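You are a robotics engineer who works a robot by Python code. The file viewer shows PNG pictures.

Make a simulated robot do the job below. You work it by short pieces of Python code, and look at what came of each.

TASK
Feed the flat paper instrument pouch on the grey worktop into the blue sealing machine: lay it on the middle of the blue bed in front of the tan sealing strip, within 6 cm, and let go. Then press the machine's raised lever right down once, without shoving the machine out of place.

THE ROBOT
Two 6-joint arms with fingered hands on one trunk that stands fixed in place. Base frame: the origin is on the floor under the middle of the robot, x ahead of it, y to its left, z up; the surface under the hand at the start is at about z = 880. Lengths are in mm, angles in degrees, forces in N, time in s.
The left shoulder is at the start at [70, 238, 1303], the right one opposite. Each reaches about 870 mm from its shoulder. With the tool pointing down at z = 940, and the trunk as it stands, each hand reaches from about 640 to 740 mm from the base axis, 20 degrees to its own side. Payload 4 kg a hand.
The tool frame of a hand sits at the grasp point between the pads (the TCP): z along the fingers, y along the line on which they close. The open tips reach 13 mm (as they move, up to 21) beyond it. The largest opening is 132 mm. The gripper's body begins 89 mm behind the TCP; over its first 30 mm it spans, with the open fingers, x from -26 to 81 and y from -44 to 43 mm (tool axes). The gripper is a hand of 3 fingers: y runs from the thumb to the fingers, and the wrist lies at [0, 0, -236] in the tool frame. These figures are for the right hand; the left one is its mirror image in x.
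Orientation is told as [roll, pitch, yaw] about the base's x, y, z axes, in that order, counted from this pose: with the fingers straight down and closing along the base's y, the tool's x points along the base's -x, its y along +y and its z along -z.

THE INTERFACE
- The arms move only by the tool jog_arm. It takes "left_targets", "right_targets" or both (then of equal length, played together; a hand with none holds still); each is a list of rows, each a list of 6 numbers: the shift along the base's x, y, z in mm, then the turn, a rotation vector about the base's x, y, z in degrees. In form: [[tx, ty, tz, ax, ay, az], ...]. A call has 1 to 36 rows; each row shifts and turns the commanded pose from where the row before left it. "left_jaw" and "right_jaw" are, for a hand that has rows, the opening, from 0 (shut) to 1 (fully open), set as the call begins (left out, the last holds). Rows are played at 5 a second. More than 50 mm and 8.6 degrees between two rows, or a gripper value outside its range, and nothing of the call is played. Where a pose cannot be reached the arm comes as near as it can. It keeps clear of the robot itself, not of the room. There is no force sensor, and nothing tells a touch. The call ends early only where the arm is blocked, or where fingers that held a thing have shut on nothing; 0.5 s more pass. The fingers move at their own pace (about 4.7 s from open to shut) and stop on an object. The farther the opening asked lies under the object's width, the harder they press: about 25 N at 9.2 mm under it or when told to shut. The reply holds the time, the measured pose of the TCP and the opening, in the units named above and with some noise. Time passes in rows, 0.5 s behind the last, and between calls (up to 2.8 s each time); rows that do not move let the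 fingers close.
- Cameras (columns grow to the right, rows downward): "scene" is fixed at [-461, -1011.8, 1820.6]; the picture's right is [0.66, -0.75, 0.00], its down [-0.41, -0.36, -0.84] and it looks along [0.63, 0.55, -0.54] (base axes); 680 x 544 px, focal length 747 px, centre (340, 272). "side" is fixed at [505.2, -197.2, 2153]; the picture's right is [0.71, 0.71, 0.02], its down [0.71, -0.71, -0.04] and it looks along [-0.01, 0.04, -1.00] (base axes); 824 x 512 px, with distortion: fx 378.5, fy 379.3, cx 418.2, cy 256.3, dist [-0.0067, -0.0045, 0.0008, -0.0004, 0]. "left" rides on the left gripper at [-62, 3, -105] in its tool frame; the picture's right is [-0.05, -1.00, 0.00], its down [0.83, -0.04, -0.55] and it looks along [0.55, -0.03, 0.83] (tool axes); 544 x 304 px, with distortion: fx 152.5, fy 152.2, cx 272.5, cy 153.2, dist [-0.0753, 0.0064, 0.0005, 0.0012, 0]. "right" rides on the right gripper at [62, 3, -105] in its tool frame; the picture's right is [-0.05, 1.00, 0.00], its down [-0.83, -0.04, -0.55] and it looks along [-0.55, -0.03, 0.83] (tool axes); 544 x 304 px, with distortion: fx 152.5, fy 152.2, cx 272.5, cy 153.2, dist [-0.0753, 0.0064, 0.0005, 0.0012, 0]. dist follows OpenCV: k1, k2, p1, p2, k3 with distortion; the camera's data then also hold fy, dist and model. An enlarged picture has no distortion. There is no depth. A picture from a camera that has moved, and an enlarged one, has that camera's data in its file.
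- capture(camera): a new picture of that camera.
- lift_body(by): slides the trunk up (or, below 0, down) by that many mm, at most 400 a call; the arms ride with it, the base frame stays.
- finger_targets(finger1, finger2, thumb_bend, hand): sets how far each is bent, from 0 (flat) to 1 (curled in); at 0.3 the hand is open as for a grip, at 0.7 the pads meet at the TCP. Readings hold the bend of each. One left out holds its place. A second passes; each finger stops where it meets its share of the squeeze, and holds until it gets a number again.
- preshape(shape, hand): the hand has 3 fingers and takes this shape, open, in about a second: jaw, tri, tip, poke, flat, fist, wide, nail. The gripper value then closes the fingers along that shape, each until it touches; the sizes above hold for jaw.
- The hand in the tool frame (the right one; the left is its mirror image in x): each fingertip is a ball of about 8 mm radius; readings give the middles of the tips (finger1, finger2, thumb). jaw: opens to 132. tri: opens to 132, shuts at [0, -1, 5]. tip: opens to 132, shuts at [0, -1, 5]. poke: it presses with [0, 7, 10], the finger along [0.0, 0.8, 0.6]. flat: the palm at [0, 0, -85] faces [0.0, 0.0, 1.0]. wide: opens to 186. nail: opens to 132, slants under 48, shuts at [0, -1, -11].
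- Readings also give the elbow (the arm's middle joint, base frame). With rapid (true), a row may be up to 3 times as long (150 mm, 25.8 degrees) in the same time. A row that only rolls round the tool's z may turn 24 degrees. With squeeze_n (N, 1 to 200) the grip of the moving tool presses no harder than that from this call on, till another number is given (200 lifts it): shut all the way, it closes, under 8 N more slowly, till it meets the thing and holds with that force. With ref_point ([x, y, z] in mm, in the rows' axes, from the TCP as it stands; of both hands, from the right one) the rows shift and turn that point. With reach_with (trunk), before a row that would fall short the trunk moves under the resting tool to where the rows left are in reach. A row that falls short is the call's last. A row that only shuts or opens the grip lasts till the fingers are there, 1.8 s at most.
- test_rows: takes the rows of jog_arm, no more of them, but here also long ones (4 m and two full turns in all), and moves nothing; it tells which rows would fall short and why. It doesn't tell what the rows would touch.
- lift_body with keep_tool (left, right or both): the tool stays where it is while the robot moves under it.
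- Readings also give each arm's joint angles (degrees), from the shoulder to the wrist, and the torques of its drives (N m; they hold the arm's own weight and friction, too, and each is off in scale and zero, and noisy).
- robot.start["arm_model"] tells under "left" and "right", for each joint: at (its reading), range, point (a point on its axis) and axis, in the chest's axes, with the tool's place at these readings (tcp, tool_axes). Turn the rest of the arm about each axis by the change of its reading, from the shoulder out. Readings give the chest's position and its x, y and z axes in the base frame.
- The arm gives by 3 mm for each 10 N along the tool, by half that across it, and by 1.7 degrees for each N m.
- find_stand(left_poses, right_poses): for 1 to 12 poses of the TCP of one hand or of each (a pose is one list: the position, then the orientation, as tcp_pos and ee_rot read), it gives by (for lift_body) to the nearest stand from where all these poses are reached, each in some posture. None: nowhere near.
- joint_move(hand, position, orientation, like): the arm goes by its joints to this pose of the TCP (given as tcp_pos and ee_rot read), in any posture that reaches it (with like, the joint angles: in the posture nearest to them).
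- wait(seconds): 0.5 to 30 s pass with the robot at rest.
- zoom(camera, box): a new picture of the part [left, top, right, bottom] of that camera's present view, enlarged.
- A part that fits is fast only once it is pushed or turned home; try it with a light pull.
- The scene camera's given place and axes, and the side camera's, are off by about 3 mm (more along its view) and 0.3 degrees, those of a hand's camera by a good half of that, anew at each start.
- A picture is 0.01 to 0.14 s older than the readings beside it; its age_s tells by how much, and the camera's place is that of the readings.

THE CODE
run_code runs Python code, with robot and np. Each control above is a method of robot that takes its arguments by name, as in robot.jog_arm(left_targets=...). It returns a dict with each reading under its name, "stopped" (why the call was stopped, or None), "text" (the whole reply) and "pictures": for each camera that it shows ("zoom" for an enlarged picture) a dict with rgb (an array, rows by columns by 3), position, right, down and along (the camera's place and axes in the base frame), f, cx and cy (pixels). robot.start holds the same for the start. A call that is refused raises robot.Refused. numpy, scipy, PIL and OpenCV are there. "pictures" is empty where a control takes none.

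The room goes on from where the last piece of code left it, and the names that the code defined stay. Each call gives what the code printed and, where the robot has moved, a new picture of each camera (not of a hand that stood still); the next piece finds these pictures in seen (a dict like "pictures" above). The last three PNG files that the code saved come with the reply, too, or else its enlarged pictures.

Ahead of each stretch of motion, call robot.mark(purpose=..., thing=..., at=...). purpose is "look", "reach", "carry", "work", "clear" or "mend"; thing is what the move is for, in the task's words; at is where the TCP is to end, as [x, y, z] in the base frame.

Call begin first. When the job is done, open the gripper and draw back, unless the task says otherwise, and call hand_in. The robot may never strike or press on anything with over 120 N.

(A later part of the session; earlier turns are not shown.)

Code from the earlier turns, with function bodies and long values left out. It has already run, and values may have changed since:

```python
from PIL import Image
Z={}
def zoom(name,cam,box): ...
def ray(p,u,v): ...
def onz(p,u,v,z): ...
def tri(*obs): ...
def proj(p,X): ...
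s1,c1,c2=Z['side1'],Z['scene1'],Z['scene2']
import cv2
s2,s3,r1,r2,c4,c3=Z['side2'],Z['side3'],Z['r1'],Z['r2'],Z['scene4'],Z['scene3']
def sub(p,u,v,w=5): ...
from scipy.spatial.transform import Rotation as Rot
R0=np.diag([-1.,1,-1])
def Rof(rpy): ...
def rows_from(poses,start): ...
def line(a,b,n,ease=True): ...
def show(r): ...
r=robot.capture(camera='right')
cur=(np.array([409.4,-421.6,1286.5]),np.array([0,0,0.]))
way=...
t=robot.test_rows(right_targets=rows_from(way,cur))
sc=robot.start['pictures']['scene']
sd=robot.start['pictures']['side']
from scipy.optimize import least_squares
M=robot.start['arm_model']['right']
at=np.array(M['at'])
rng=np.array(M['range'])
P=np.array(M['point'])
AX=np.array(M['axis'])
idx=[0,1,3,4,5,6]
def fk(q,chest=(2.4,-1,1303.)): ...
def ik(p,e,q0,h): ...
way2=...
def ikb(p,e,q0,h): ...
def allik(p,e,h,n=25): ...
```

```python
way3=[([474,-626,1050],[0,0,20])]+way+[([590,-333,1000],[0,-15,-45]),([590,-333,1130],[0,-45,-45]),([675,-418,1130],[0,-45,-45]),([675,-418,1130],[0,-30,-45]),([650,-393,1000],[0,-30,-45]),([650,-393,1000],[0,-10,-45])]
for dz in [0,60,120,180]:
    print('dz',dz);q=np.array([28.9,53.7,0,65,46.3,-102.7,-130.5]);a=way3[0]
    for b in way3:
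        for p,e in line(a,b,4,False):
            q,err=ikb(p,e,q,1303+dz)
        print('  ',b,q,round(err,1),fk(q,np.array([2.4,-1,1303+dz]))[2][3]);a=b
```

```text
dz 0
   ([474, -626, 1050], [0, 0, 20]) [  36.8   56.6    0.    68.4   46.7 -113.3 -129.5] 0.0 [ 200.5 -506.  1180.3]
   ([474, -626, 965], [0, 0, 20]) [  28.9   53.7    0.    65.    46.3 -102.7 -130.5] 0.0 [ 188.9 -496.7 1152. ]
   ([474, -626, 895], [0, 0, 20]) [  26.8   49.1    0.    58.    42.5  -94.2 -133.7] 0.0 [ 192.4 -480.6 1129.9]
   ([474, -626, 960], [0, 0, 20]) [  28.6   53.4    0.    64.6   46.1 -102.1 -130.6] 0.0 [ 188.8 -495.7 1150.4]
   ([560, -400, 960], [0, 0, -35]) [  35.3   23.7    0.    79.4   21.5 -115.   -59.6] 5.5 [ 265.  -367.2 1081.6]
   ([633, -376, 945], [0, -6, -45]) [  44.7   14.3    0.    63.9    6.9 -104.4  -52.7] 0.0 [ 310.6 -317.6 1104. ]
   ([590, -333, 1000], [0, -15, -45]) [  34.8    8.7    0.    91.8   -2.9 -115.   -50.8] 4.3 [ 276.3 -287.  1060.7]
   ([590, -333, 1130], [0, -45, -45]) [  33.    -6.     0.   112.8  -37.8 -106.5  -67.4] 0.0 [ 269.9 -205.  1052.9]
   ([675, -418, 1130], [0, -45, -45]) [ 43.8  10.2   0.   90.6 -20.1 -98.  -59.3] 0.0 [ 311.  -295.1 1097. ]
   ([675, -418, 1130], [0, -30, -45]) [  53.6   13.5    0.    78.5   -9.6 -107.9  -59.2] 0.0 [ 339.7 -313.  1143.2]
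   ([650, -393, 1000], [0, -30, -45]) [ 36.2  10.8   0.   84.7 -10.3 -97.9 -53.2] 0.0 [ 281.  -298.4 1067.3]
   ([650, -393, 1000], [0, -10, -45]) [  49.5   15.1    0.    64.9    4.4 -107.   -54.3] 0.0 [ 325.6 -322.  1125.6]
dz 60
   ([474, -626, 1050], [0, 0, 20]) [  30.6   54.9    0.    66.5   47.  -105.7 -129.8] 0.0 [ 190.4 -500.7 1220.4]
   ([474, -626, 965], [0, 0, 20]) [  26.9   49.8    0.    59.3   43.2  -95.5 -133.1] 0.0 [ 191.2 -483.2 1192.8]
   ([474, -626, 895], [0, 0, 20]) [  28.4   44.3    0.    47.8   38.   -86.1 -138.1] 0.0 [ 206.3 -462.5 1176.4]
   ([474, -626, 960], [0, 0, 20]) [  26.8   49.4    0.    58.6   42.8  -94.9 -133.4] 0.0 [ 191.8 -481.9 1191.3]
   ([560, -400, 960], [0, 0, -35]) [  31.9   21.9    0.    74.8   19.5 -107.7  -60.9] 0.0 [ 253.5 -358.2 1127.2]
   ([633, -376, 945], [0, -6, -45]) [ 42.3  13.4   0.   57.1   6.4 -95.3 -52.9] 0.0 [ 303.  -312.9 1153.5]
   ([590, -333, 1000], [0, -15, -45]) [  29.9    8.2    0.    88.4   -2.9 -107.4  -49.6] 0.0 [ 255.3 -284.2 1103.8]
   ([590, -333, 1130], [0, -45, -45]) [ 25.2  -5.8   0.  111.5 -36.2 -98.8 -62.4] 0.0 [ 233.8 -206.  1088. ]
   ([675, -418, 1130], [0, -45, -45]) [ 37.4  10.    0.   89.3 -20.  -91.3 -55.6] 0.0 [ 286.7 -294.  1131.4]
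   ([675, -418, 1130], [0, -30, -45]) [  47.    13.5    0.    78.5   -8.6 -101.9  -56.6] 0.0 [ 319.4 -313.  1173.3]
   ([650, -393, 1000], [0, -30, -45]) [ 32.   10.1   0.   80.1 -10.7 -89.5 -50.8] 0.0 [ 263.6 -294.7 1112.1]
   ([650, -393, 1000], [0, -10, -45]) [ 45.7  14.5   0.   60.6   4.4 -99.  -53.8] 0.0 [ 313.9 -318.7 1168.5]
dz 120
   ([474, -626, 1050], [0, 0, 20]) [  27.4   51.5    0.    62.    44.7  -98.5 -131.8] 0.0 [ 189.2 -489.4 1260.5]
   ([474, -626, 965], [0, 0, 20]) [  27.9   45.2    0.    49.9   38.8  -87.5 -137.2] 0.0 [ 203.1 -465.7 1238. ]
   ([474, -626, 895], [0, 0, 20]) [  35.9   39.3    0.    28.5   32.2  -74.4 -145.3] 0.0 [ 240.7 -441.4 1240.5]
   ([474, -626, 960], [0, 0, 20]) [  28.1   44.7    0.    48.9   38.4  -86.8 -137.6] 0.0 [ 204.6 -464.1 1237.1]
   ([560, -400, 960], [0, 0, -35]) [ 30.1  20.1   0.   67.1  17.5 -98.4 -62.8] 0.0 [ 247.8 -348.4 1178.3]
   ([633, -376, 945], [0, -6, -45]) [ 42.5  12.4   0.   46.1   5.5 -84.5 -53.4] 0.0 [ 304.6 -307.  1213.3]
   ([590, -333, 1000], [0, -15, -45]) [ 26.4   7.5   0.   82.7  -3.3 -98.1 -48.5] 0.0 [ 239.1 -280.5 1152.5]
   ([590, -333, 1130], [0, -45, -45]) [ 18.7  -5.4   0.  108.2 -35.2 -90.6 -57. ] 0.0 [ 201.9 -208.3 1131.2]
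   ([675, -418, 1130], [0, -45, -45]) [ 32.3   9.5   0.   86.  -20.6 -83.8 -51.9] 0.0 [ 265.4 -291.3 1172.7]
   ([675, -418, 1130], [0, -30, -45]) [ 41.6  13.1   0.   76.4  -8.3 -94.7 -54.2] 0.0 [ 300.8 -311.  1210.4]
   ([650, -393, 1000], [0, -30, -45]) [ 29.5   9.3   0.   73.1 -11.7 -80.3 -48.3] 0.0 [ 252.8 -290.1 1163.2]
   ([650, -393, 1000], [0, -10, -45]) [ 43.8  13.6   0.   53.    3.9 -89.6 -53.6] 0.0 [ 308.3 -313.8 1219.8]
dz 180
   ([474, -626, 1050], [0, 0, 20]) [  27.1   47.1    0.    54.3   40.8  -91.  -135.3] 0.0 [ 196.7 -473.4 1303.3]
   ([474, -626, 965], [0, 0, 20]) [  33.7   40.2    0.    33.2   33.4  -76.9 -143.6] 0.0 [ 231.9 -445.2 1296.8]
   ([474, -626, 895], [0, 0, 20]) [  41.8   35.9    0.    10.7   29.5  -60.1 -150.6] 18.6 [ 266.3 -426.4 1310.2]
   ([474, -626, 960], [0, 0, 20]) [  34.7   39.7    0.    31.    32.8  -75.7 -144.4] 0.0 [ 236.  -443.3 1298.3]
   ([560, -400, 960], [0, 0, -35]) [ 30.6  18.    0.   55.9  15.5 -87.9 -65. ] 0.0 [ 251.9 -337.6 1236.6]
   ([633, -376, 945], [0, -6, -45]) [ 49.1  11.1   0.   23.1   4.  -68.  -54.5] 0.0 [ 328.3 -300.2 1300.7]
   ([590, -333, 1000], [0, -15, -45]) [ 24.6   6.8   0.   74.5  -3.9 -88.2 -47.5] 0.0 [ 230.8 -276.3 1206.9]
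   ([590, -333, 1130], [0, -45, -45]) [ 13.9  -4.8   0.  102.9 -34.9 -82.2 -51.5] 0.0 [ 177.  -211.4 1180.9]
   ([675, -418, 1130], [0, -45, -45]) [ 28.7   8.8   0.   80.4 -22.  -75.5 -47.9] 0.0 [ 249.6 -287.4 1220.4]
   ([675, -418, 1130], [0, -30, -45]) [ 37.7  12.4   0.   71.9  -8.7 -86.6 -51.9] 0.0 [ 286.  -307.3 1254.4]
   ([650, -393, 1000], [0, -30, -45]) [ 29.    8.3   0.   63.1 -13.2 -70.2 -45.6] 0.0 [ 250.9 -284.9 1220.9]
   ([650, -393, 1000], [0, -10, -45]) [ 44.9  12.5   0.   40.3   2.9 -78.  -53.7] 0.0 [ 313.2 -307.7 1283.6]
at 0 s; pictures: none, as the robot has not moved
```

```python
U=np.array([1,-1,0])/2**.5;V=np.array([1,1,0])/2**.5
def uvz(p): p=np.array(p);return np.array([p@U,p@V,p[2]])
for z in [1300,1350,1400,1450]:
    print(z,'side edge',uvz(onz(sd,346,452,z)),'scene edge',uvz(onz(sc,575,85,z)),uvz(onz(sc,670,178,z)),'handle',uvz(onz(sd,133,447,z)),uvz(onz(sc,658,150,z)),uvz(onz(sd,551,444,z)))
for h,tgt in [(1373,([474,-626,990],[0,0,20])),(1373,([440,-560,1080],[0,0,20]))]:
  for q0 in ([28,52,0,62,45,-98,-132],[28,52,0,62,-135,98,48]):
    q1,err=ikb(np.array(tgt[0],float),tgt[1],q0,h);print(h,tgt,q1,err)
    ch=np.array([2.4,-1,h]);a=fk(at,ch)[0];b=np.array(tgt[0],float)
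    for s in np.linspace(0,1,11):
        p,R,pts=fk(at*(1-s)+q1*s,ch)
        t=np.clip((p-a)@(b-a)/((b-a)@(b-a)),0,1)
        print('  ',round(s,1),'tcp',uvz(p),'wrist',uvz(pts[5]),'elbow',uvz(pts[3]),'dev',round(np.linalg.norm(p-a-t*(b-a))))
```

```text
1300 side edge [ 894.    76.9 1300. ] scene edge [ 989.7  472.1 1300. ] [ 991.5   15.2 1300. ] handle [ 878.6 -385.4 1300. ] [1019.8  125.7 1300. ] [ 881.2  532.1 1300. ]
1350 side edge [ 870.7   85.1 1350. ] scene edge [ 932.   326.8 1350. ] [ 933.7  -86.3 1350. ] handle [ 856.2 -350.  1350. ] [ 959.3   13.7 1350. ] [ 858.7  513.7 1350. ]
1400 side edge [ 847.4   93.4 1400. ] scene edge [ 874.4  181.4 1400. ] [ 875.9 -187.8 1400. ] handle [ 833.9 -314.7 1400. ] [ 898.7  -98.4 1400. ] [ 836.1  495.3 1400. ]
1450 side edge [ 824.1  101.7 1450. ] scene edge [ 816.7   36.  1450. ] [ 818.1 -289.3 1450. ] handle [ 811.5 -279.3 1450. ] [ 838.2 -210.5 1450. ] [ 813.6  476.8 1450. ]
1373 ([474, -626, 990], [0, 0, 20]) [  27.1   50.9    0.    61.    44.1  -97.3 -132.3] 4.192382211137474e-13
   0.0 tcp [ 588.2  -10.  1357.6] wrist [ 587.8  -10.5 1593.9] elbow [ 384.2 -252.4 1615. ] dev 0
   0.1 tcp [ 630.    66.6 1387.3] wrist [ 616.6  -48.9 1593. ] elbow [ 402.7 -282.4 1580.7] dev 92
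   0.2 tcp [ 688.3  107.3 1453.9] wrist [ 645.   -86.5 1581.9] elbow [ 419.7 -305.6 1541.5] dev 182
   0.3 tcp [ 762.8   94.6 1525.8] wrist [ 672.5 -121.  1560.7] elbow [ 435.1 -321.4 1498.5] dev 264
   0.4 tcp [ 845.6   31.2 1567.1] wrist [ 698.5 -149.8 1529.6] elbow [ 448.7 -329.2 1453.2] dev 334
   0.5 tcp [ 922.2  -61.2 1551.3] wrist [ 722.2 -170.9 1489.8] elbow [ 460.2 -328.7 1406.8] dev 390
   0.6 tcp [ 975.4 -150.5 1471.5] wrist [ 742.9 -182.1 1442.8] elbow [ 469.6 -319.8 1360.9] dev 414
   0.7 tcp [ 989.9 -207.2 1343. ] wrist [ 759.8 -182.1 1390.6] elbow [ 476.4 -302.8 1316.7] dev 380
   0.8 tcp [ 958.2 -214.8 1197.2] wrist [ 771.9 -169.8 1335.4] elbow [ 480.3 -278.4 1275.7] dev 285
   0.9 tcp [ 883.  -175.5 1070.2] wrist [ 778.3 -144.8 1279.8] elbow [ 481.2 -247.1 1238.9] dev 149
   1.0 tcp [ 777.8 -107.5  990. ] wrist [ 777.8 -107.6 1226.3] elbow [ 478.6 -210.2 1207.4] dev 0
1373 ([474, -626, 990], [0, 0, 20]) [  27.1   50.9    0.    61.  -135.9   97.3   47.7] 4.632613518118981e-13
   0.0 tcp [ 588.2  -10.  1357.6] wrist [ 587.8  -10.5 1593.9] elbow [ 384.2 -252.4 1615. ] dev 0
   0.1 tcp [ 634.1  -35.3 1357.7] wrist [ 616.7  -48.9 1593. ] elbow [ 402.7 -282.4 1580.7] dev 45
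   0.2 tcp [ 677.2  -63.  1349. ] wrist [ 645.1  -86.6 1582. ] elbow [ 419.7 -305.6 1541.5] dev 85
   0.3 tcp [ 716.1  -91.1 1330.4] wrist [ 672.5 -121.  1560.7] elbow [ 435.1 -321.4 1498.5] dev 118
   0.4 tcp [ 749.5 -117.2 1301.2] wrist [ 698.5 -149.9 1529.6] elbow [ 448.7 -329.2 1453.2] dev 140
   0.5 tcp [ 776.1 -138.5 1262. ] wrist [ 722.2 -170.9 1489.8] elbow [ 460.2 -328.7 1406.8] dev 150
   0.6 tcp [ 794.7 -152.7 1214.2] wrist [ 743.  -182.2 1442.8] elbow [ 469.6 -319.8 1360.9] dev 147
   0.7 tcp [ 804.6 -157.4 1159.9] wrist [ 759.9 -182.1 1390.6] elbow [ 476.4 -302.8 1316.7] dev 130
   0.8 tcp [ 805.  -151.6 1102.2] wrist [ 772.  -169.8 1335.4] elbow [ 480.3 -278.3 1275.7] dev 98
   0.9 tcp [ 796.  -134.7 1044.4] wrist [ 778.3 -144.8 1279.8] elbow [ 481.2 -247.1 1238.9] dev 54
   1.0 tcp [ 777.8 -107.5  990. ] wrist [ 777.8 -107.5 1226.3] elbow [ 478.6 -210.1 1207.4] dev 0
1373 ([440, -560, 1080], [0, 0, 20]) [  13.6   66.     0.    89.7   66.  -103.5 -110.3] 6.857192989034312e-13
   0.0 tcp [ 588.2  -10.  1357.6] wrist [ 587.8  -10.5 1593.9] elbow [ 384.2 -252.4 1615. ] dev 0
   0.1 tcp [ 608.2   75.7 1371.4] wrist [ 607.4  -34.  1580.7] elbow [ 402.  -275.2 1586.8] dev 89
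   0.2 tcp [ 645.7  133.7 1422.5] wrist [ 626.   -55.3 1563. ] elbow [ 418.1 -294.3 1555.1] dev 168
   0.3 tcp [ 704.7  146.9 1483.2] wrist [ 643.3  -73.8 1541.3] elbow [ 432.3 -309.2 1520.6] dev 232
   0.4 tcp [ 778.9  114.8 1521.5] wrist [ 659.2  -88.9 1515.8] elbow [ 444.5 -319.7 1483.8] dev 281
   0.5 tcp [ 852.1   52.  1513.4] wrist [ 673.2 -100.1 1487. ] elbow [ 454.5 -325.5 1445.5] dev 313
   0.6 tcp [ 904.1  -18.  1452.3] wrist [ 685.2 -106.9 1455.6] elbow [ 462.1 -326.5 1406.3] dev 328
   0.7 tcp [ 917.2  -72.8 1350.8] wrist [ 694.8 -109.  1422. ] elbow [ 467.4 -322.7 1366.8] dev 301
   0.8 tcp [ 883.3  -99.7 1236. ] wrist [ 701.8 -106.2 1387.1] elbow [ 470.2 -314.1 1327.9] dev 226
   0.9 tcp [ 807.5  -99.4 1138.3] wrist [ 706.   -98.2 1351.6] elbow [ 470.4 -300.9 1290.1] dev 117
   1.0 tcp [ 707.1  -84.9 1080. ] wrist [ 707.1  -85.  1316.3] elbow [ 468.  -283.4 1254.2] dev 0
1373 ([440, -560, 1080], [0, 0, 20]) [  13.6   66.     0.    89.7 -114.   103.6   69.7] 1.1662096283155772e-13
   0.0 tcp [ 588.2  -10.  1357.6] wrist [ 587.8  -10.5 1593.9] elbow [ 384.2 -252.4 1615. ] dev 0
   0.1 tcp [ 611.2  -30.8 1344.4] wrist [ 607.4  -34.  1580.7] elbow [ 402.  -275.2 1586.8] dev 22
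   0.2 tcp [ 633.   -49.8 1326.9] wrist [ 626.   -55.3 1563.1] elbow [ 418.1 -294.3 1555.1] dev 40
   0.3 tcp [ 653.   -66.5 1305.3] wrist [ 643.4  -73.8 1541.3] elbow [ 432.3 -309.2 1520.6] dev 54
   0.4 tcp [ 670.7  -80.5 1279.9] wrist [ 659.2  -88.9 1515.8] elbow [ 444.5 -319.7 1483.8] dev 63
   0.5 tcp [ 685.7  -91.3 1251.2] wrist [ 673.2 -100.1 1487. ] elbow [ 454.5 -325.5 1445.5] dev 66
   0.6 tcp [ 697.5  -98.4 1219.7] wrist [ 685.2 -106.9 1455.5] elbow [ 462.1 -326.5 1406.2] dev 64
   0.7 tcp [ 705.9 -101.6 1186.1] wrist [ 694.8 -109.  1422. ] elbow [ 467.4 -322.7 1366.8] dev 57
   0.8 tcp [ 710.4 -100.5 1151. ] wrist [ 701.8 -106.2 1387.1] elbow [ 470.2 -314.1 1327.9] dev 44
   0.9 tcp [ 710.9  -94.9 1115.4] wrist [ 706.   -98.1 1351.6] elbow [ 470.4 -300.9 1290.1] dev 24
   1.0 tcp [ 707.1  -84.9 1080. ] wrist [ 707.1  -84.9 1316.3] elbow [ 468.  -283.3 1254.1] dev 0
at 0 s; pictures: none, as the robot has not moved
```

```python
def orient(zdir,yaw):
    z=np.array(zdir,float);z/=np.linalg.norm(z)
    ax=np.cross([0,0,-1],z);s=np.linalg.norm(ax)
    Rt=Rot.from_rotvec(ax/s*np.arctan2(s,-z[2])) if s>1e-9 else Rot.identity()
    return (Rt*Rof([0,0,yaw])).as_euler('xyz',degrees=True)
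def tilt(t,az,yaw):
    t,az=np.radians([t,az]);return orient([np.sin(t)*np.cos(az),np.sin(t)*np.sin(az),-np.cos(t)],yaw)
qd=np.array([28,52,0,62,-135,98,48.])
for dz in [0,40,70,100]:
    print('dz',dz)
    for b in [([474,-626,980],[0,0,20]),([474,-626,895],[0,0,20]),([550,-536,965],[0,0,33]),([629,-446,965],[0,0,45]),([629,-446,940],[0,0,45]),([615,-460,1040],tilt(12,30,45)),([630,-455,1130],tilt(25,30,45))]:
        q,err=ikb(np.array(b[0],float),b[1],qd,1303+dz);print('  ',b[0],q,round(err,1))
    for t,az in [(15,20),(20,45),(25,20),(30,0),(30,45),(40,10)]:
        print('   tilt',t,az,[ (ikb(np.array(p,float),tilt(t,az,45),[45,15,0,60,-160,100,45],1303+dz)) [0][[3,4,5]] for p in ([685,-428,1125],[653,-396,995])])
```

```text
dz 0
   [474, -626, 980] [  29.9   54.4    0.    65.9 -133.3  104.5   50. ] 0.0
   [474, -626, 895] [  26.8   49.1    0.    58.  -137.5   94.3   46.3] 0.0
   [550, -536, 965] [  40.5   37.4    0.    63.1 -151.   107.8   40.2] 0.0
   [629, -446, 965] [  51.8   23.2    0.    51.7 -164.   104.8   30.7] 8.9
   [629, -446, 940] [  50.6   22.8    0.    49.4 -164.   101.3   30.3] 9.4
   [615, -460, 1040] [  47.9   32.     0.    68.3 -147.5  109.6   35.7] 0.0
   [630, -455, 1130] [  51.6   37.6    0.    73.9 -133.8  108.4   41. ] 0.0
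   tilt 15 20 [array([  52.3, -160.6,  108.3]), array([  68.2, -155.3,  101.5])]
   tilt 20 45 [array([  44.7, -151.5,  106.8]), array([  62.8, -144.2,  100. ])]
   tilt 25 20 [array([  65.4, -148.4,  103.8]), array([  77.6, -145.2,   93.3])]
   tilt 30 0 [array([  78. , -154.3,  100.3]), array([  87.4, -154.4,   88.8])]
   tilt 30 45 [array([  52.2, -137.2,  103. ]), array([  66.9, -130.7,   92.8])]
   tilt 40 10 [array([  84.1, -139.3,   89.1]), array([  91.3, -141.1,   75.1])]
dz 40
   [474, -626, 980] [  27.7   52.2    0.    62.9 -134.8   99.7   48.6] 0.0
   [474, -626, 895] [  27.5   46.     0.    51.8 -140.4   89.    43.6] 0.0
   [550, -536, 965] [  38.4   36.     0.    59.5 -151.9  102.4   39.2] 0.0
   [629, -446, 965] [  50.    22.6    0.    47.7 -164.    99.1   30. ] 9.9
   [629, -446, 940] [  49.3   22.2    0.    44.6 -164.    95.1   29.5] 11.2
   [615, -460, 1040] [  44.2   31.5    0.    66.9 -147.5  104.8   34.9] 0.0
   [630, -455, 1130] [  46.4   37.9    0.    74.4 -132.8  103.7   40.4] 0.0
   tilt 15 20 [array([  53.2, -159.3,  104.8]), array([  65.5, -155.7,   96.3])]
   tilt 20 45 [array([  45.7, -150.1,  103.3]), array([  59.7, -144.6,   94.9])]
   tilt 25 20 [array([  65.8, -147.5,   99.6]), array([  74.8, -145.9,   88.1])]
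   tilt 30 0 [array([  78.2, -153.8,   95.8]), array([  84.5, -155.3,   83.2])]
   tilt 30 45 [array([  52.4, -136. ,   99.2]), array([  63.5, -131.3,   88.2])]
   tilt 40 10 [array([  83.7, -139.2,   84.1]), array([  88. , -142.2,   69.9])]
dz 70
   [474, -626, 980] [  27.    50.2    0.    59.8 -136.5   96.1   47.2] 0.0
   [474, -626, 895] [  29.1   43.5    0.    45.5 -142.8   84.5   41. ] 0.0
   [550, -536, 965] [  37.6   34.7    0.    55.9 -152.9   98.1   38.2] 0.0
   [629, -446, 965] [  49.2   22.1    0.    43.9 -164.    94.3   29.3] 11.5
   [629, -446, 940] [  49.    21.7    0.    39.9 -164.    90.    28.5] 13.4
   [615, -460, 1040] [  42.    30.8    0.    65.1 -147.8  101.    34. ] 0.0
   [630, -455, 1130] [  43.    37.7    0.    74.1 -132.5  100.2   39.6] 0.0
   tilt 15 20 [array([  53.1, -158.6,  101.7]), array([  62.7, -156.1,   92.1])]
   tilt 20 45 [array([  45.3, -149.4,  100.3]), array([  56.5, -145.1,   90.9])]
   tilt 25 20 [array([  65.4, -147.1,   96.3]), array([  71.9, -146.4,   84.1])]
   tilt 30 0 [array([  77.7, -153.7,   92.2]), array([  81.7, -156.1,   78.9])]
   tilt 30 45 [array([  51.6, -135.4,   96.1]), array([  60. , -131.8,   84.6])]
   tilt 40 10 [array([  82.7, -139.4,   80.4]), array([  84.8, -142.9,   66. ])]
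dz 100
   [474, -626, 980] [  26.9   47.9    0.    55.9 -138.5   92.3   45.4] 0.0
   [474, -626, 895] [  32.2   41.     0.    37.  -145.6   79.1   37.7] 0.0
   [550, -536, 965] [  37.4   33.3    0.    51.2 -154.1   93.4   36.8] 0.0
   [629, -446, 965] [  49.    21.6    0.    39.  -164.    89.1   28.4] 13.8
   [629, -446, 940] [  49.3   21.1    0.    34.1 -164.    84.3   27.4] 16.4
   [615, -460, 1040] [  40.3   30.     0.    62.7 -148.3   97.    32.8] 0.0
   [630, -455, 1130] [  40.    37.3    0.    73.3 -132.6   96.6   38.5] 0.0
   tilt 15 20 [array([  52.2, -158.2,   98.4]), array([  59. , -156.6,   87.7])]
   tilt 20 45 [array([  44.1, -148.9,   97. ]), array([  52.3, -145.6,   86.6])]
   tilt 25 20 [array([  64.4, -146.9,   92.8]), array([  68.4, -147. ,   79.9])]
   tilt 30 0 [array([  76.6, -153.8,   88.4]), array([  78.3, -156.8,   74.5])]
   tilt 30 45 [array([  50.1, -135.1,   92.8]), array([  55.7, -132.3,   80.8])]
   tilt 40 10 [array([  81.3, -139.7,   76.7]), array([  81. , -143.3,   62. ])]
at 0 s; pictures: none, as the robot has not moved
```

```python
tgt=([477.,-624.,985.],[0,0,20.])
q1,err=ikb(np.array(tgt[0]),tgt[1],qd,1303);print(q1,err)
ok=True
for s in np.linspace(0,1,11):
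    p,R,pp=fk(at*(1-s)+q1*s);print(round(s,1),uvz(p),uvz(pp[5]),uvz(pp[3]))
    if uvz(pp[5])[0]>760 and pp[5][2]>1380: ok=False
if ok:
    robot.mark(purpose="reach",thing="paper instrument pouch",at=[477,-624,910])
    r=robot.joint_move(hand="right",position=tgt[0],orientation=tgt[1],like=[float(x) for x in q1])
    print(r['text'])
```

```text
[  30.9   54.     0.    65.9 -134.   105.4   50. ] 2.5069098516147905e-13
0.0 [ 588.2  -10.  1287.6] [ 587.8  -10.5 1523.9] [ 384.2 -252.4 1545. ]
0.1 [ 629.1  -37.  1289.2] [ 613.3  -47.8 1524.7] [ 400.9 -282.6 1512.2]
0.2 [ 667.6  -65.3 1282.7] [ 638.5  -83.9 1516.4] [ 416.6 -306.2 1474.6]
0.3 [ 702.6  -92.9 1267.4] [ 663.1 -116.6 1499.2] [ 431.2 -322.4 1433.5]
0.4 [ 733.  -117.8 1243.1] [ 686.9 -143.8 1473.4] [ 444.8 -330.6 1390.2]
0.5 [ 757.9 -137.5 1210.4] [ 709.3 -163.5 1440.2] [ 457.1 -330.6 1346. ]
0.6 [ 776.5 -150.1 1170.4] [ 729.9 -174.  1400.8] [ 467.8 -322.3 1302.3]
0.7 [ 788.2 -153.7 1125.2] [ 748.  -173.9 1357.2] [ 476.7 -306.  1260.4]
0.8 [ 792.5 -147.2 1077.3] [ 762.7 -162.3 1311.3] [ 483.4 -282.2 1221.7]
0.9 [ 789.2 -130.5 1029.6] [ 773.2 -138.9 1265.2] [ 487.6 -251.6 1187.1]
1.0 [ 778.5 -103.9  985. ] [ 778.5 -104.  1221.3] [ 488.8 -215.3 1157.7]
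time: 4.6
left_tcp_pos: [314.2, 325.6, 1284.6]
left_ee_rot: [0.0, 0.1, 0.1]
left_opening: 131.9
left_shape: jaw
left_bend: [0.3, 0.3, 0.3]
left_fingertips: [[-11.8, 74.7, 4.6], [13.0, 74.2, 4.7], [-0.1, -75.6, 4.2]]
left_joint angles: [19.1, 145.2, 0.0, 126.9, -33.4, 78.3, -69.6]
left_joint torques: [3.2, 9.65, 0.43, -7.4, -0.03, 0.05, -0.04]
left_elbow: [14.2, 419.3, 1561.5]
right_tcp_pos: [475.8, -623.4, 985.8]
right_ee_rot: [-0.2, -0.1, 19.9]
right_opening: 131.9
right_shape: jaw
right_bend: [0.3, 0.3, 0.3]
right_fingertips: [[11.9, 74.2, 4.8], [-12.1, 73.5, 4.8], [-0.8, -74.8, 4.0]]
right_joint angles: [30.4, 54.6, 0.0, 66.7, -133.2, 105.3, 50.5]
right_joint torques: [9.22, 11.98, -0.38, 2.97, 0.07, -0.07, -0.02]
right_elbow: [191.2, -499.9, 1157.5]
trunk travel left (down, up): [-749.0, 191.0]
chest position: [2.9, -1.2, 1302.9]
chest axes: [[1.0, 0.0, -0.0016], [0.0, 1.0, 0.0007], [0.0016, -0.0007, 1.0]]
at 5 s; pictures: scene, right, side
```

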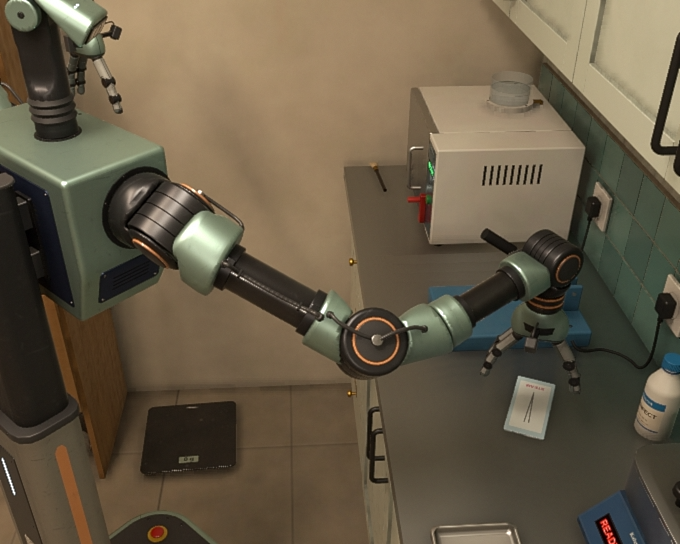

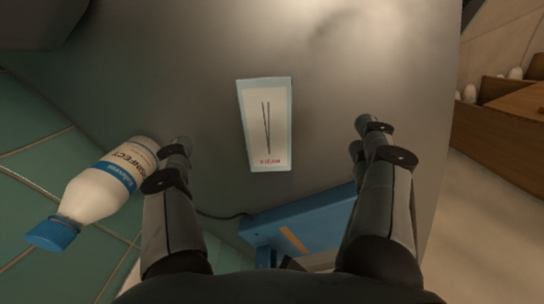

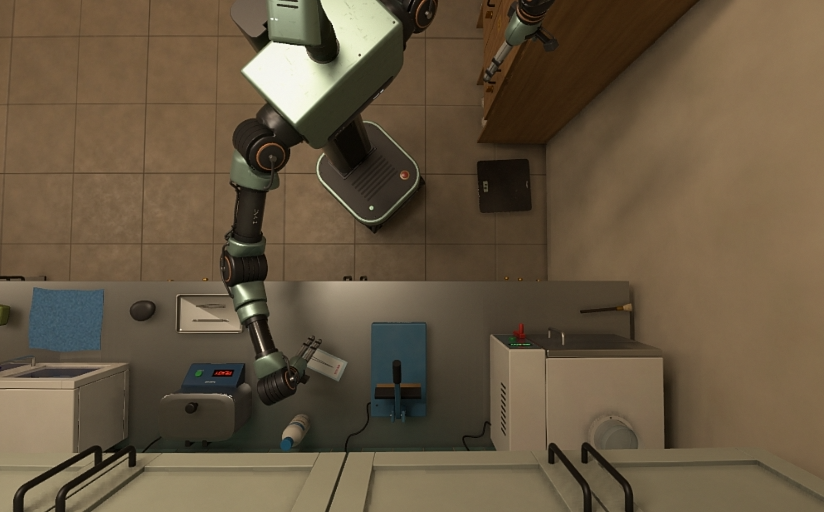

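```python
cur=(np.array(tgt[0]),np.array(tgt[1]))
np.set_printoptions(precision=3,suppress=True)
r3=zoom("r3","right",[215,68,315,180])
c8=zoom("scene8","scene",[470,340,595,445])
r4=zoom("r4","right",[230,175,370,280])
np.set_printoptions(precision=1,suppress=True)
```

```text
r3 {'position': array([ 415.8, -642.4, 1090.1]), 'right': array([-0.293,  0.956, -0.001]), 'down': array([0.793, 0.244, 0.558]), 'along': array([ 0.534,  0.163, -0.83 ]), 'f': 404.2, 'cx': 293.3, 'cy': 234.9, 'age_s': 0.11, 'rgb': (307, 544, 3)}
scene8 {'position': array([ -461. , -1011.8,  1820.6]), 'right': array([ 0.659, -0.752,  0.   ]), 'down': array([-0.406, -0.355, -0.842]), 'along': array([ 0.634,  0.555, -0.539]), 'f': 3871.8, 'cx': -657.3, 'cy': -352.3, 'age_s': 0.102, 'rgb': (544, 680, 3)}
r4 {'position': array([ 415.8, -642.4, 1090.1]), 'right': array([-0.293,  0.956, -0.001]), 'down': array([0.793, 0.244, 0.558]), 'along': array([ 0.534,  0.163, -0.83 ]), 'f': 401.0, 'cx': 191.7, 'cy': -57.7, 'age_s': 0.11, 'rgb': (307, 544, 3)}
at 5 s; pictures: r3.png, scene8.png, r4.png
```

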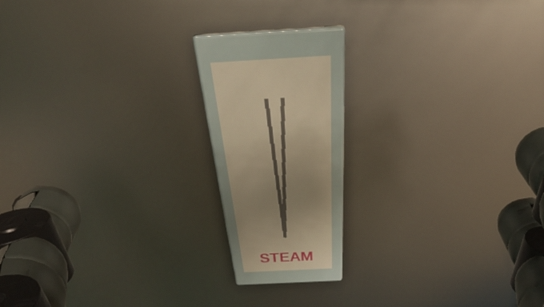

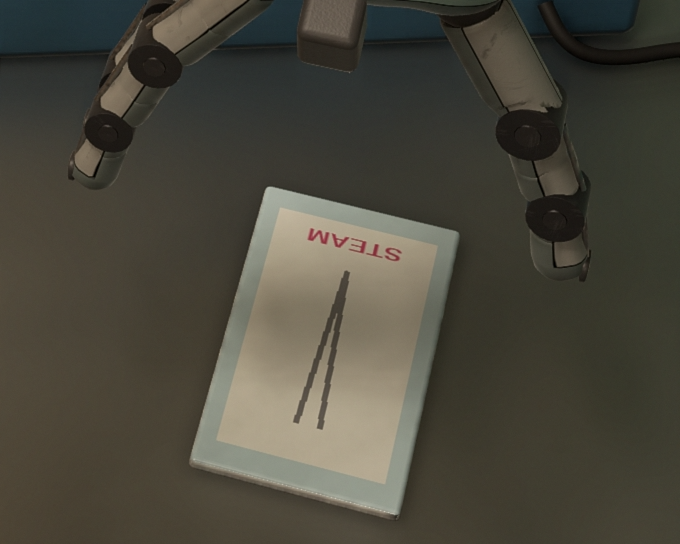

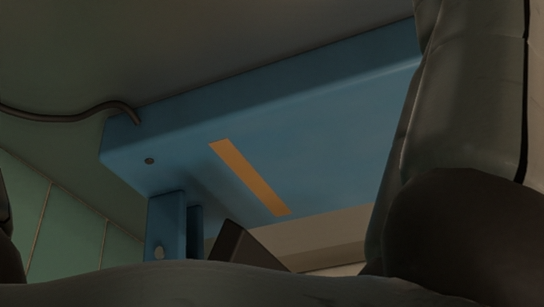

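```python
from scipy.ndimage import map_coordinates
def quad(p,cs,chan=None,w=5):
    # refine a quadrilateral by edge fits
    im=p['rgb'].astype(float)
    g=(im[...,0]-im[...,2])/(im.sum(2)+1) if chan is None else chan(im)
    L=[]
    for i in range(4):
        a,b=np.array(cs[i],float),np.array(cs[(i+1)%4],float);d=(b-a)/np.linalg.norm(b-a);n=np.array([-d[1],d[0]]);E=[]
        for t in np.linspace(.12,.88,30):
            s=np.arange(-w,w+.01,.25);c=a+(b-a)*t
            pr=np.mean([map_coordinates(g,[(c+k*d)[1]+s*n[1],(c+k*d)[0]+s*n[0]],order=1) for k in (-1,0,1)],0)
            dg=np.diff(pr);dg=dg*np.sign(dg.sum());dg=np.clip(dg-0.3*dg.max(),0,None)
            E.append(c+n*(dg@(s[1:]+s[:-1])/2)/dg.sum())
        E=np.array(E);m=E.mean(0);nn=np.linalg.svd(E-m)[2][1];L.append(np.r_[nn,-nn@m])
    out=[]
    for i in range(4):
        x=np.cross(L[i-1],L[i]);out.append(x[:2]/x[2])
    return np.array(out)
Q={'s2':(s2,quad(s2,[(284,107),(217,250),(536,398),(602,254)])),
'c2':(c2,quad(c2,[(219,368),(404,416),(461,155),(288,114)])),
'r1':(r1,quad(r1,[(269,75),(204,108),(304,253),(363,228)],w=3)),
'r3':(r3,quad(r3,[(331,55),(210,62),(244,271),(332,268)],w=4))}
for z in [880,885,890,895,900]:
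    print(z)
    for k,(p,q) in Q.items():
        X=np.array([onz(p,*c,z) for c in q]);d=(X[2]+X[3]-X[0]-X[1])
        print('  ',k,X.mean(0),np.round([np.linalg.norm(X[i]-X[(i+1)%4]) for i in range(4)],2),round(np.degrees(np.arctan2(d[1],d[0])),2))
def tips(r):
    R=Rof(r['right_ee_rot']).as_matrix()@R0
    return np.array([np.array(r['right_tcp_pos'])+R@np.array(t) for t in r['right_fingertips']])
T=tips(r);print(T)
def draw(p,T,name,rad=8,sc_=2):
    im=cv2.resize(p['rgb'],None,fx=sc_,fy=sc_,interpolation=cv2.INTER_CUBIC)
    im=np.clip(255*(im/255.)**0.6,0,255).astype(np.uint8)
    for t in T:
        c=(proj(p,t)+.5)*sc_-.5;rr=p['f']*rad/((t-p['position'])@p['along'])*sc_
        cv2.circle(im,(int(round(c[0])),int(round(c[1]))),int(round(rr)),(255,0,0),1)
    Image.fromarray(im).save(name)
draw(c8,T,'o1.png');draw(r3,T,'o2.png')
```

```text
880
   s2 [ 514.4 -615.5  880. ] [ 56.6 127.   56.6 127. ] 20.16
   c2 [ 533.8 -603.1  880. ] [ 57.  129.1  57.1 129.1] 20.1
   r1 [ 515.1 -622.   880. ] [ 57.2 128.   57.2 127.8] 20.33
   r3 [ 517.4 -619.5  880. ] [ 58.8 131.3  58.6 131.2] 20.28
885
   s2 [ 514.4 -613.9  885. ] [ 56.3 126.5  56.4 126.5] 20.16
   c2 [ 528.5 -605.2  885. ] [ 56.7 128.4  56.8 128.4] 20.1
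   r1 [ 513.4 -620.   885. ] [ 56.7 126.7  56.6 126.6] 20.33
   r3 [ 515.  -620.1  885. ] [ 57.4 128.2  57.2 128.1] 20.28
890
   s2 [ 514.4 -612.2  890. ] [ 56.1 126.   56.2 126. ] 20.16
   c2 [ 523.2 -607.4  890. ] [ 56.4 127.7  56.5 127.7] 20.1
   r1 [ 511.8 -618.   890. ] [ 56.1 125.5  56.1 125.3] 20.33
   r3 [ 512.6 -620.6  890. ] [ 56.  125.1  55.8 125. ] 20.28
895
   s2 [ 514.3 -610.6  895. ] [ 55.9 125.5  56.  125.5] 20.16
   c2 [ 517.9 -609.6  895. ] [ 56.1 127.   56.2 127. ] 20.1
   r1 [ 510.1 -616.   895. ] [ 55.6 124.2  55.5 124.1] 20.33
   r3 [ 510.2 -621.1  895. ] [ 54.6 122.   54.4 121.8] 20.28
900
   s2 [ 514.3 -608.9  900. ] [ 55.7 125.   55.8 125. ] 20.16
   c2 [ 512.6 -611.7  900. ] [ 55.8 126.3  55.9 126.3] 20.1
   r1 [ 508.4 -614.   900. ] [ 55.  123.   55.  122.8] 20.33
   r3 [ 507.8 -621.7  900. ] [ 53.2 118.8  53.  118.7] 20.28
[[ 439.4 -557.7  980.7]
 [ 462.2 -550.2  980.8]
 [ 502.  -693.5  982.1]]
at 5 s; pictures: o1.png, o2.png
```

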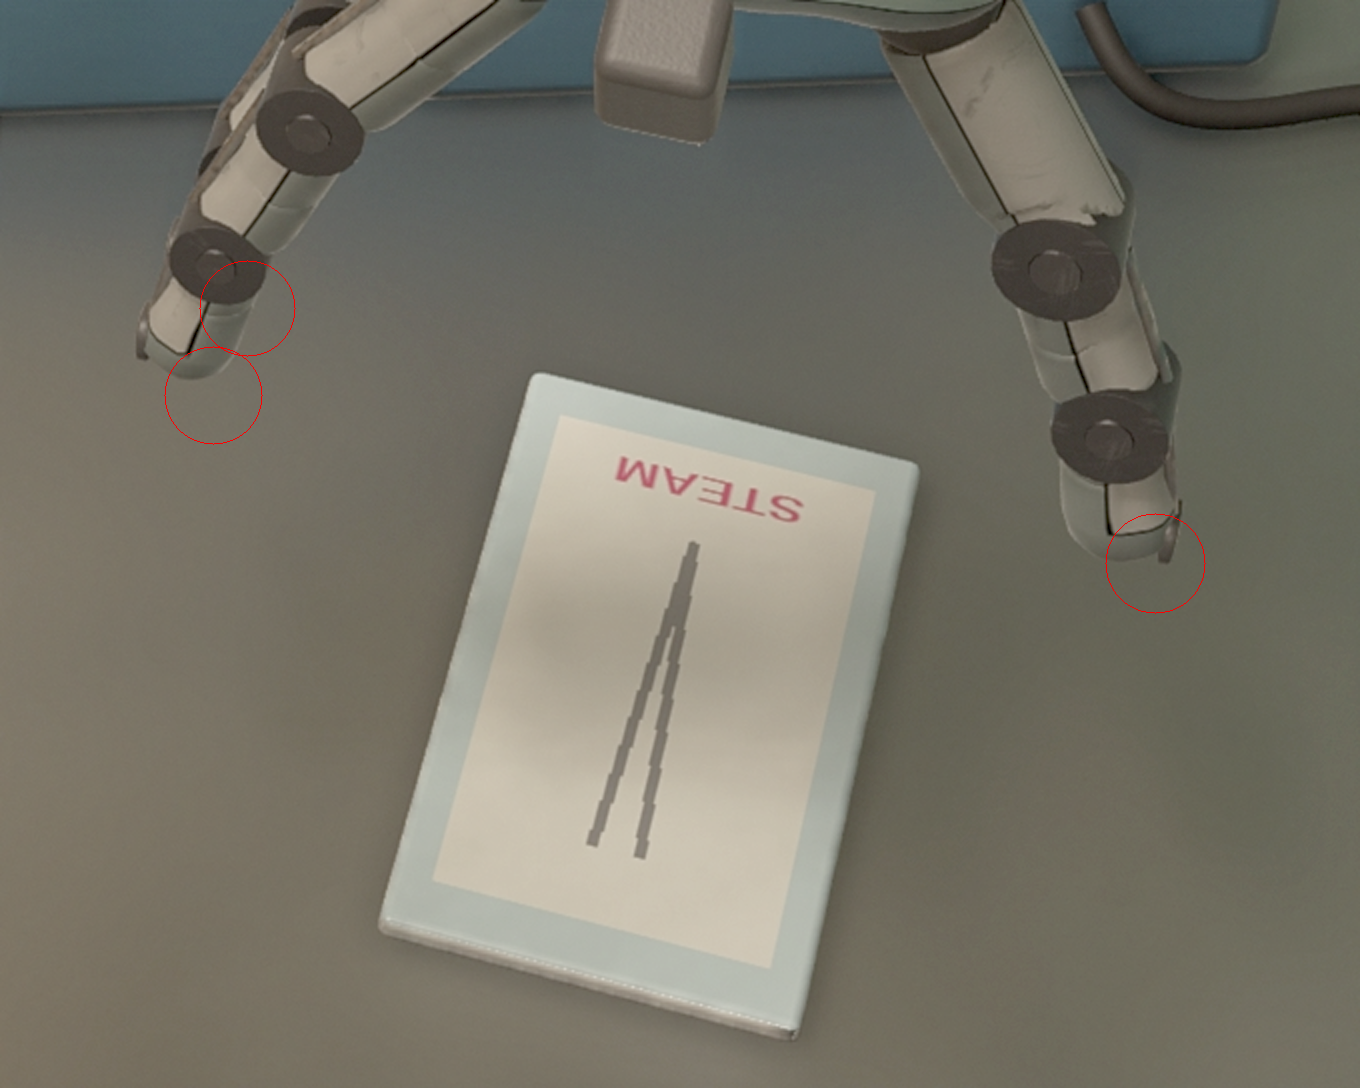

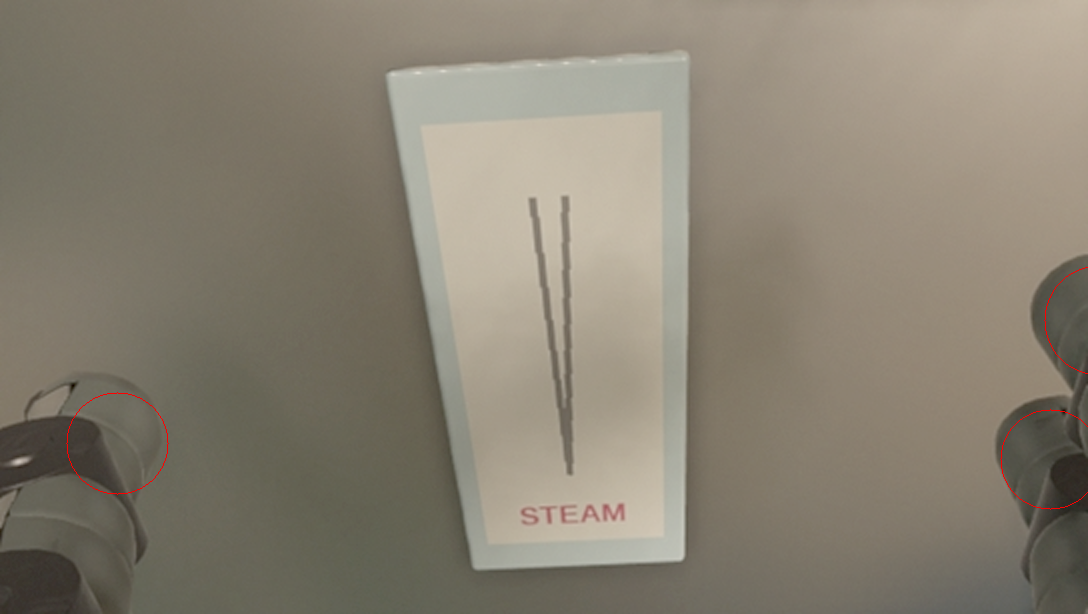

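```python
c7=Z['scene7'];T0=tips(robot.start)
obs=[] # (name, picture, camtype, u, v, sigma)
def typ(p):
    return 0 if abs(p['position'][0]+461)<1 else (1 if abs(p['position'][2]-2153)<1 else 2)
for k,(p,q) in Q.items():
    for n,c in zip('ABCD',q): obs.append(('l'+n,p,*c,0.5))
for p,cs in [(c4,[(349,510),(266,330),(298,329),(385,508)]),(r2,[(193,168),(279,226),(287,218),(200,160)]),(r4,[(208,143),(275,216),(291,213),(227,138)])]:
    for n,c in zip(['sFL','sFR','sBR','sBL'],quad(p,cs,w=3)): obs.append((n,p,*c,0.8))
obs+=[('sFL',s3,308.8,304.5,1),('sFR',s3,502.6,303.7,1)]
for n in ['led','tip','pivL']:
    for p,u,v in pts[n]: obs.append((n,p,u,v,1.2))
obs+=[('led',r4,149.5,160.5,1),('pivL',r4,158.5,252.5,1.5)]
obs+=[('pivR',s3,438,444,1.5)]
known={'f1':T[0],'f2':T[1],'th':T[2],'f1_0':T0[0],'f2_0':T0[1],'th_0':T0[2]}
obs+=[('f1',c8,95.5,165,3),('th',c8,560,250.5,3),('th',r3,53,214,4),('f2',r3,524,224,4),('f1_0',c7,88,292,3),('f2_0',c7,143,264,3),('th_0',c7,570,448,3)]
def corr(p,x):
    t=typ(p);d=x[6*t:6*t+6];B=np.array([p['right'],p['down'],p['along']]).T
    Bn=B@Rot.from_rotvec(np.radians(d[3:])).as_matrix()
    q=dict(p);q['position']=np.array(p['position'])+B@d[:3];q['right'],q['down'],q['along']=Bn.T
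    return q
def ba(obs):
    names=sorted({o[0] for o in obs if o[0] not in known and sum(1 for k in obs if k[0]==o[0])>1})
    X0=np.array([tri(*[(o[1],o[2],o[3]) for o in obs if o[0]==n])[0] for n in names])
    hp=sorted({tuple(np.round(o[1]['position'])) for o in obs if typ(o[1])==2})
    def f(x):
        Pn=dict(zip(names,x[18+6*len(hp):].reshape(-1,3)));Pn.update(known);e=[]
        for n,p,u,v,s in obs:
            if n not in Pn: continue
            xx=x[:18].copy()
            if typ(p)==2 and n not in known:
                j=hp.index(tuple(np.round(p['position'])));xx[12:18]+=x[18+6*j:24+6*j]
            e+=list((proj(corr(p,xx),Pn[n])-[u,v])/s)
        return np.r_[e,x[:18]/np.array([3,3,5,.3,.3,.3]*2+[1.7,1.7,2.5,.17,.17,.17]),x[18:18+6*len(hp)]/np.array([.6,.6,.6,.12,.12,.12]*len(hp))]
    s=least_squares(f,np.r_[np.zeros(18+6*len(hp)),X0.ravel()])
    print('rms',np.sqrt(np.mean(s.fun**2)),np.round(s.x[:18],2).tolist())
    return s.x[:18],dict(zip(names,s.x[18+6*len(hp):].reshape(-1,3)))
CX,PT=ba(obs)
for n,p in PT.items(): print(n,p,uvz(p))
pc=np.mean([PT['l'+n] for n in 'ABCD'],0);print('pouch centre',pc)
C=lambda p:corr(p,CX)
zb=np.mean([PT[n][2] for n in ['sFL','sFR','sBR','sBL']])
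for c in [(284,38),(528,38),(283,452),(531,451)]: print('bed',uvz(onz(C(s3),*c,zb)))
for c in [(194,36),(344.5,26),(342.5,280),(236,285)]: print('pouch',onz(C(r3),*c,pc[2]))
```

```text
Traceback (most recent call last):
  File "code15", line 12, in <module>
    for p,u,v in pts[n]: obs.append((n,p,u,v,1.2))
                 ~~~^^^
IndexError: only integers, slices (`:`), ellipsis (`...`), numpy.newaxis (`None`) and integer or boolean arrays are valid indices
at 5 s; pictures: none, as the robot has not moved
```

```python
pts_={'led':[(s3,308,400.5),(c4,501.5,504),(r2,167.5,193.5)],
'tip':[(s3,397.5,212.5),(c4,113,84),(r2,316,252)],
'pivL':[(s3,370,444),(c4,518.5,359),(r2,186,243)]}
for n in pts_:
    for p,u,v in pts_[n]: obs.append((n,p,u,v,1.2))
obs+=[('led',r4,149.5,160.5,1),('pivL',r4,158.5,252.5,1.5)]
known={'f1':T[0],'f2':T[1],'th':T[2],'f1_0':T0[0],'f2_0':T0[1],'th_0':T0[2]}
obs+=[('f1',c8,95.5,165,3),('th',c8,560,250.5,3),('th',r3,53,214,4),('f2',r3,524,224,4),('f1_0',c7,88,292,3),('f2_0',c7,143,264,3),('th_0',c7,570,448,3)]
def corr(p,x):
    t=typ(p);d=x[6*t:6*t+6];B=np.array([p['right'],p['down'],p['along']]).T
    Bn=B@Rot.from_rotvec(np.radians(d[3:])).as_matrix()
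    q=dict(p);q['position']=np.array(p['position'])+B@d[:3];q['right'],q['down'],q['along']=Bn.T
    return q
def ba(obs):
    names=sorted({o[0] for o in obs if o[0] not in known and sum(1 for k in obs if k[0]==o[0])>1})
    X0=np.array([tri(*[(o[1],o[2],o[3]) for o in obs if o[0]==n])[0] for n in names])
    hp=sorted({tuple(np.round(o[1]['position'])) for o in obs if typ(o[1])==2})
    def f(x):
        Pn=dict(zip(names,x[18+6*len(hp):].reshape(-1,3)));Pn.update(known);e=[]
        for n,p,u,v,s in obs:
            if n not in Pn: continue
            xx=x[:18].copy()
            if typ(p)==2 and n not in known:
                j=hp.index(tuple(np.round(p['position'])));xx[12:18]+=x[18+6*j:24+6*j]
            e+=list((proj(corr(p,xx),Pn[n])-[u,v])/s)
        return np.r_[e,x[:18]/np.array([3,3,5,.3,.3,.3]*2+[1.7,1.7,2.5,.17,.17,.17]),x[18:18+6*len(hp)]/np.array([.6,.6,.6,.12,.12,.12]*len(hp))]
    s=least_squares(f,np.r_[np.zeros(18+6*len(hp)),X0.ravel()])
    print('rms',np.sqrt(np.mean(s.fun**2)),np.round(s.x[:18],2).tolist())
    return s.x[:18],dict(zip(names,s.x[18+6*len(hp):].reshape(-1,3)))
CX,PT=ba(obs)
for n,p in PT.items(): print(n,p,uvz(p))
pc=np.mean([PT['l'+n] for n in 'ABCD'],0);print('pouch centre',pc)
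C=lambda p:corr(p,CX)
zb=np.mean([PT[n][2] for n in ['sFL','sFR','sBR','sBL']])
for c in [(284,38),(528,38),(283,452),(531,451)]: print('bed',uvz(onz(C(s3),*c,zb)))
for c in [(194,36),(344.5,26),(342.5,280),(236,285)]: print('pouch',onz(C(r3),*c,pc[2]))
print('pivR',uvz(onz(C(s3),438,444,PT['pivL'][2])))
```

```text
rms 4.142776974595085 [2.2, -1.25, -6.0, -0.5, 0.0, -0.2, -0.84, 1.37, 1.72, -0.2, -0.07, 0.28, 1.9, 1.17, 0.27, -0.09, -0.13, 0.05]
lA [ 445.6 -613.6  887.9] [ 748.9 -118.8  887.9]
lB [ 464.9 -666.5  888. ] [ 800.  -142.6  888. ]
lC [ 583.3 -623.2  888.5] [853.1 -28.2 888.5]
lD [ 564.1 -570.2  888.3] [802.1  -4.3 888.3]
led [ 731.8 -580.1  924.5] [927.7 107.3 924.5]
pivL [ 775.5 -557.9  968.8] [942.9 153.9 968.8]
sBL [ 700.5 -537.   916.9] [875.1 115.6 916.9]
sBR [ 795.4 -439.4  921.4] [873.2 251.7 921.4]
sFL [ 684.8 -535.5  925.7] [862.9 105.5 925.7]
sFR [ 784.4 -436.1  924.8] [863.  246.3 924.8]
tip [ 657.8 -405.5 1102. ] [ 751.8  178.4 1102. ]
pouch centre [ 514.5 -618.4  888.2]
bed [670.1  89.5 922.2]
bed [671.5 266.3 922.2]
bed [965.5  88.6 922.2]
bed [967.1 266.7 922.2]
pouch [ 456.2 -675.7  888.2]
pouch [ 432.5 -611.9  888.2]
pouch [ 571.7 -559.9  888.2]
pouch [ 596.3 -625.5  888.2]
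pivR [943.7 200.5 968.8]
at 5 s; pictures: none, as the robot has not moved
```

```python
obs2=[o for o in obs if o[0][0]!='s']
obs2+=[('sFL',s3,308.8,304.5,1),('sFR',s3,502.6,303.7,1),('sFL',c4,348.7,510.1,1),('sFR',c4,265,329.9,1),('sFL',r2,192.8,168.1,1),('sFR',r2,279,225.5,1),('sFL',r4,227,138,1),('sFR',r4,291,213,1)]
CX,PT=ba(obs2)
for n,p in PT.items(): print(n,p,uvz(p))
pc=np.mean([PT['l'+n] for n in 'ABCD'],0);print('pouch centre',pc)
zb=np.mean([PT[n][2] for n in ['sFL','sFR']])
for c in [(284,38),(528,38),(283,452),(531,451)]: print('bed',uvz(onz(C(s3),*c,zb)))
X=np.array([onz(C(r3),*c,pc[2]) for c in Q['r3'][1]]);print(X.mean(0))
def xyz(u,v,z): return U*u+V*v+np.array([0,0,z])
for tl,az in [(3,70),(4,60),(4,45),(5,45)]:
    pl=(xyz(775,178-46,947),tilt(tl,az,45))
    w=[([478,-632,906],[0,0,20]),([478,-632,965],[0,0,20]),(pl[0]+[0,0,18],pl[1]),pl]
    print(tl,az,pl,ikb(pl[0],pl[1],qd,1303),robot.test_rows(right_targets=rows_from(w,cur))['text'])
```

```text
rms 1.274789303419428 [-0.45, 1.1, -6.21, -0.4, 0.12, -0.21, -0.22, 0.98, -0.79, -0.16, -0.08, 0.12, 1.04, 1.66, 0.77, -0.01, 0.04, -0.03]
lA [ 446.1 -613.5  887.7] [ 749.2 -118.4  887.7]
lB [ 465.5 -666.5  887.6] [ 800.5 -142.1  887.6]
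lC [ 584.3 -622.9  887.9] [853.6 -27.4 887.9]
lD [ 564.8 -570.   888. ] [802.4  -3.6 888. ]
led [ 733.3 -579.8  923.9] [928.5 108.6 923.9]
pivL [ 777.2 -557.5  968.3] [943.7 155.3 968.3]
sFL [ 685.  -532.4  924.8] [860.9 107.9 924.8]
sFR [ 784.2 -434.   925.1] [861.4 247.6 925.1]
tip [ 658.6 -405.  1101.6] [ 752.   179.3 1101.6]
pouch centre [ 515.2 -618.2  887.8]
bed [669.4  90.5 924.9]
bed [670.3 267.1 924.9]
bed [964.6  90.4 924.9]
bed [965.7 268.4 924.9]
[ 515.2 -618.6  887.8]
3 70 (array([ 641.3, -454.7,  947. ]), array([ 1.3, -2.7, 45. ])) (array([  56.9,   23.1,    0. ,   39.1, -164. ,   97.6,   27.6]), np.float64(3.60794458858633)) every row is in reach
right fingertips at the last pose, as now bent (base frame): [[581.0, -411.0, 943.0], [598.0, -394.0, 944.0], [694.0, -507.0, 941.0]]
4 60 (array([ 641.3, -454.7,  947. ]), array([ 1. , -3.9, 45. ])) (array([  57. ,   23.2,    0. ,   38.8, -163.6,   97. ,   27.5]), np.float64(2.0827051423626193e-10)) every row is in reach
right fingertips at the last pose, as now bent (base frame): [[581.0, -411.0, 943.0], [598.0, -394.0, 944.0], [694.0, -507.0, 942.0]]
4 45 (array([ 641.3, -454.7,  947. ]), array([-0., -4., 45.])) (array([  55.4,   23.3,    0. ,   41.7, -163.3,   97.3,   28.1]), np.float64(4.245325605692582e-13)) every row is in reach
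right fingertips at the last pose, as now bent (base frame): [[581.0, -411.0, 941.0], [598.0, -394.0, 943.0], [695.0, -508.0, 943.0]]
5 45 (array([ 641.3, -454.7,  947. ]), array([ 0., -5., 45.])) (array([  54.7,   23.8,    0. ,   42.7, -161.9,   97.2,   28.2]), np.float64(3.137445391541623e-11)) every row is in reach
right fingertips at the last pose, as now bent (base frame): [[581.0, -410.0, 941.0], [598.0, -394.0, 943.0], [695.0, -507.0, 943.0]]
at 5 s; pictures: scene, side
```

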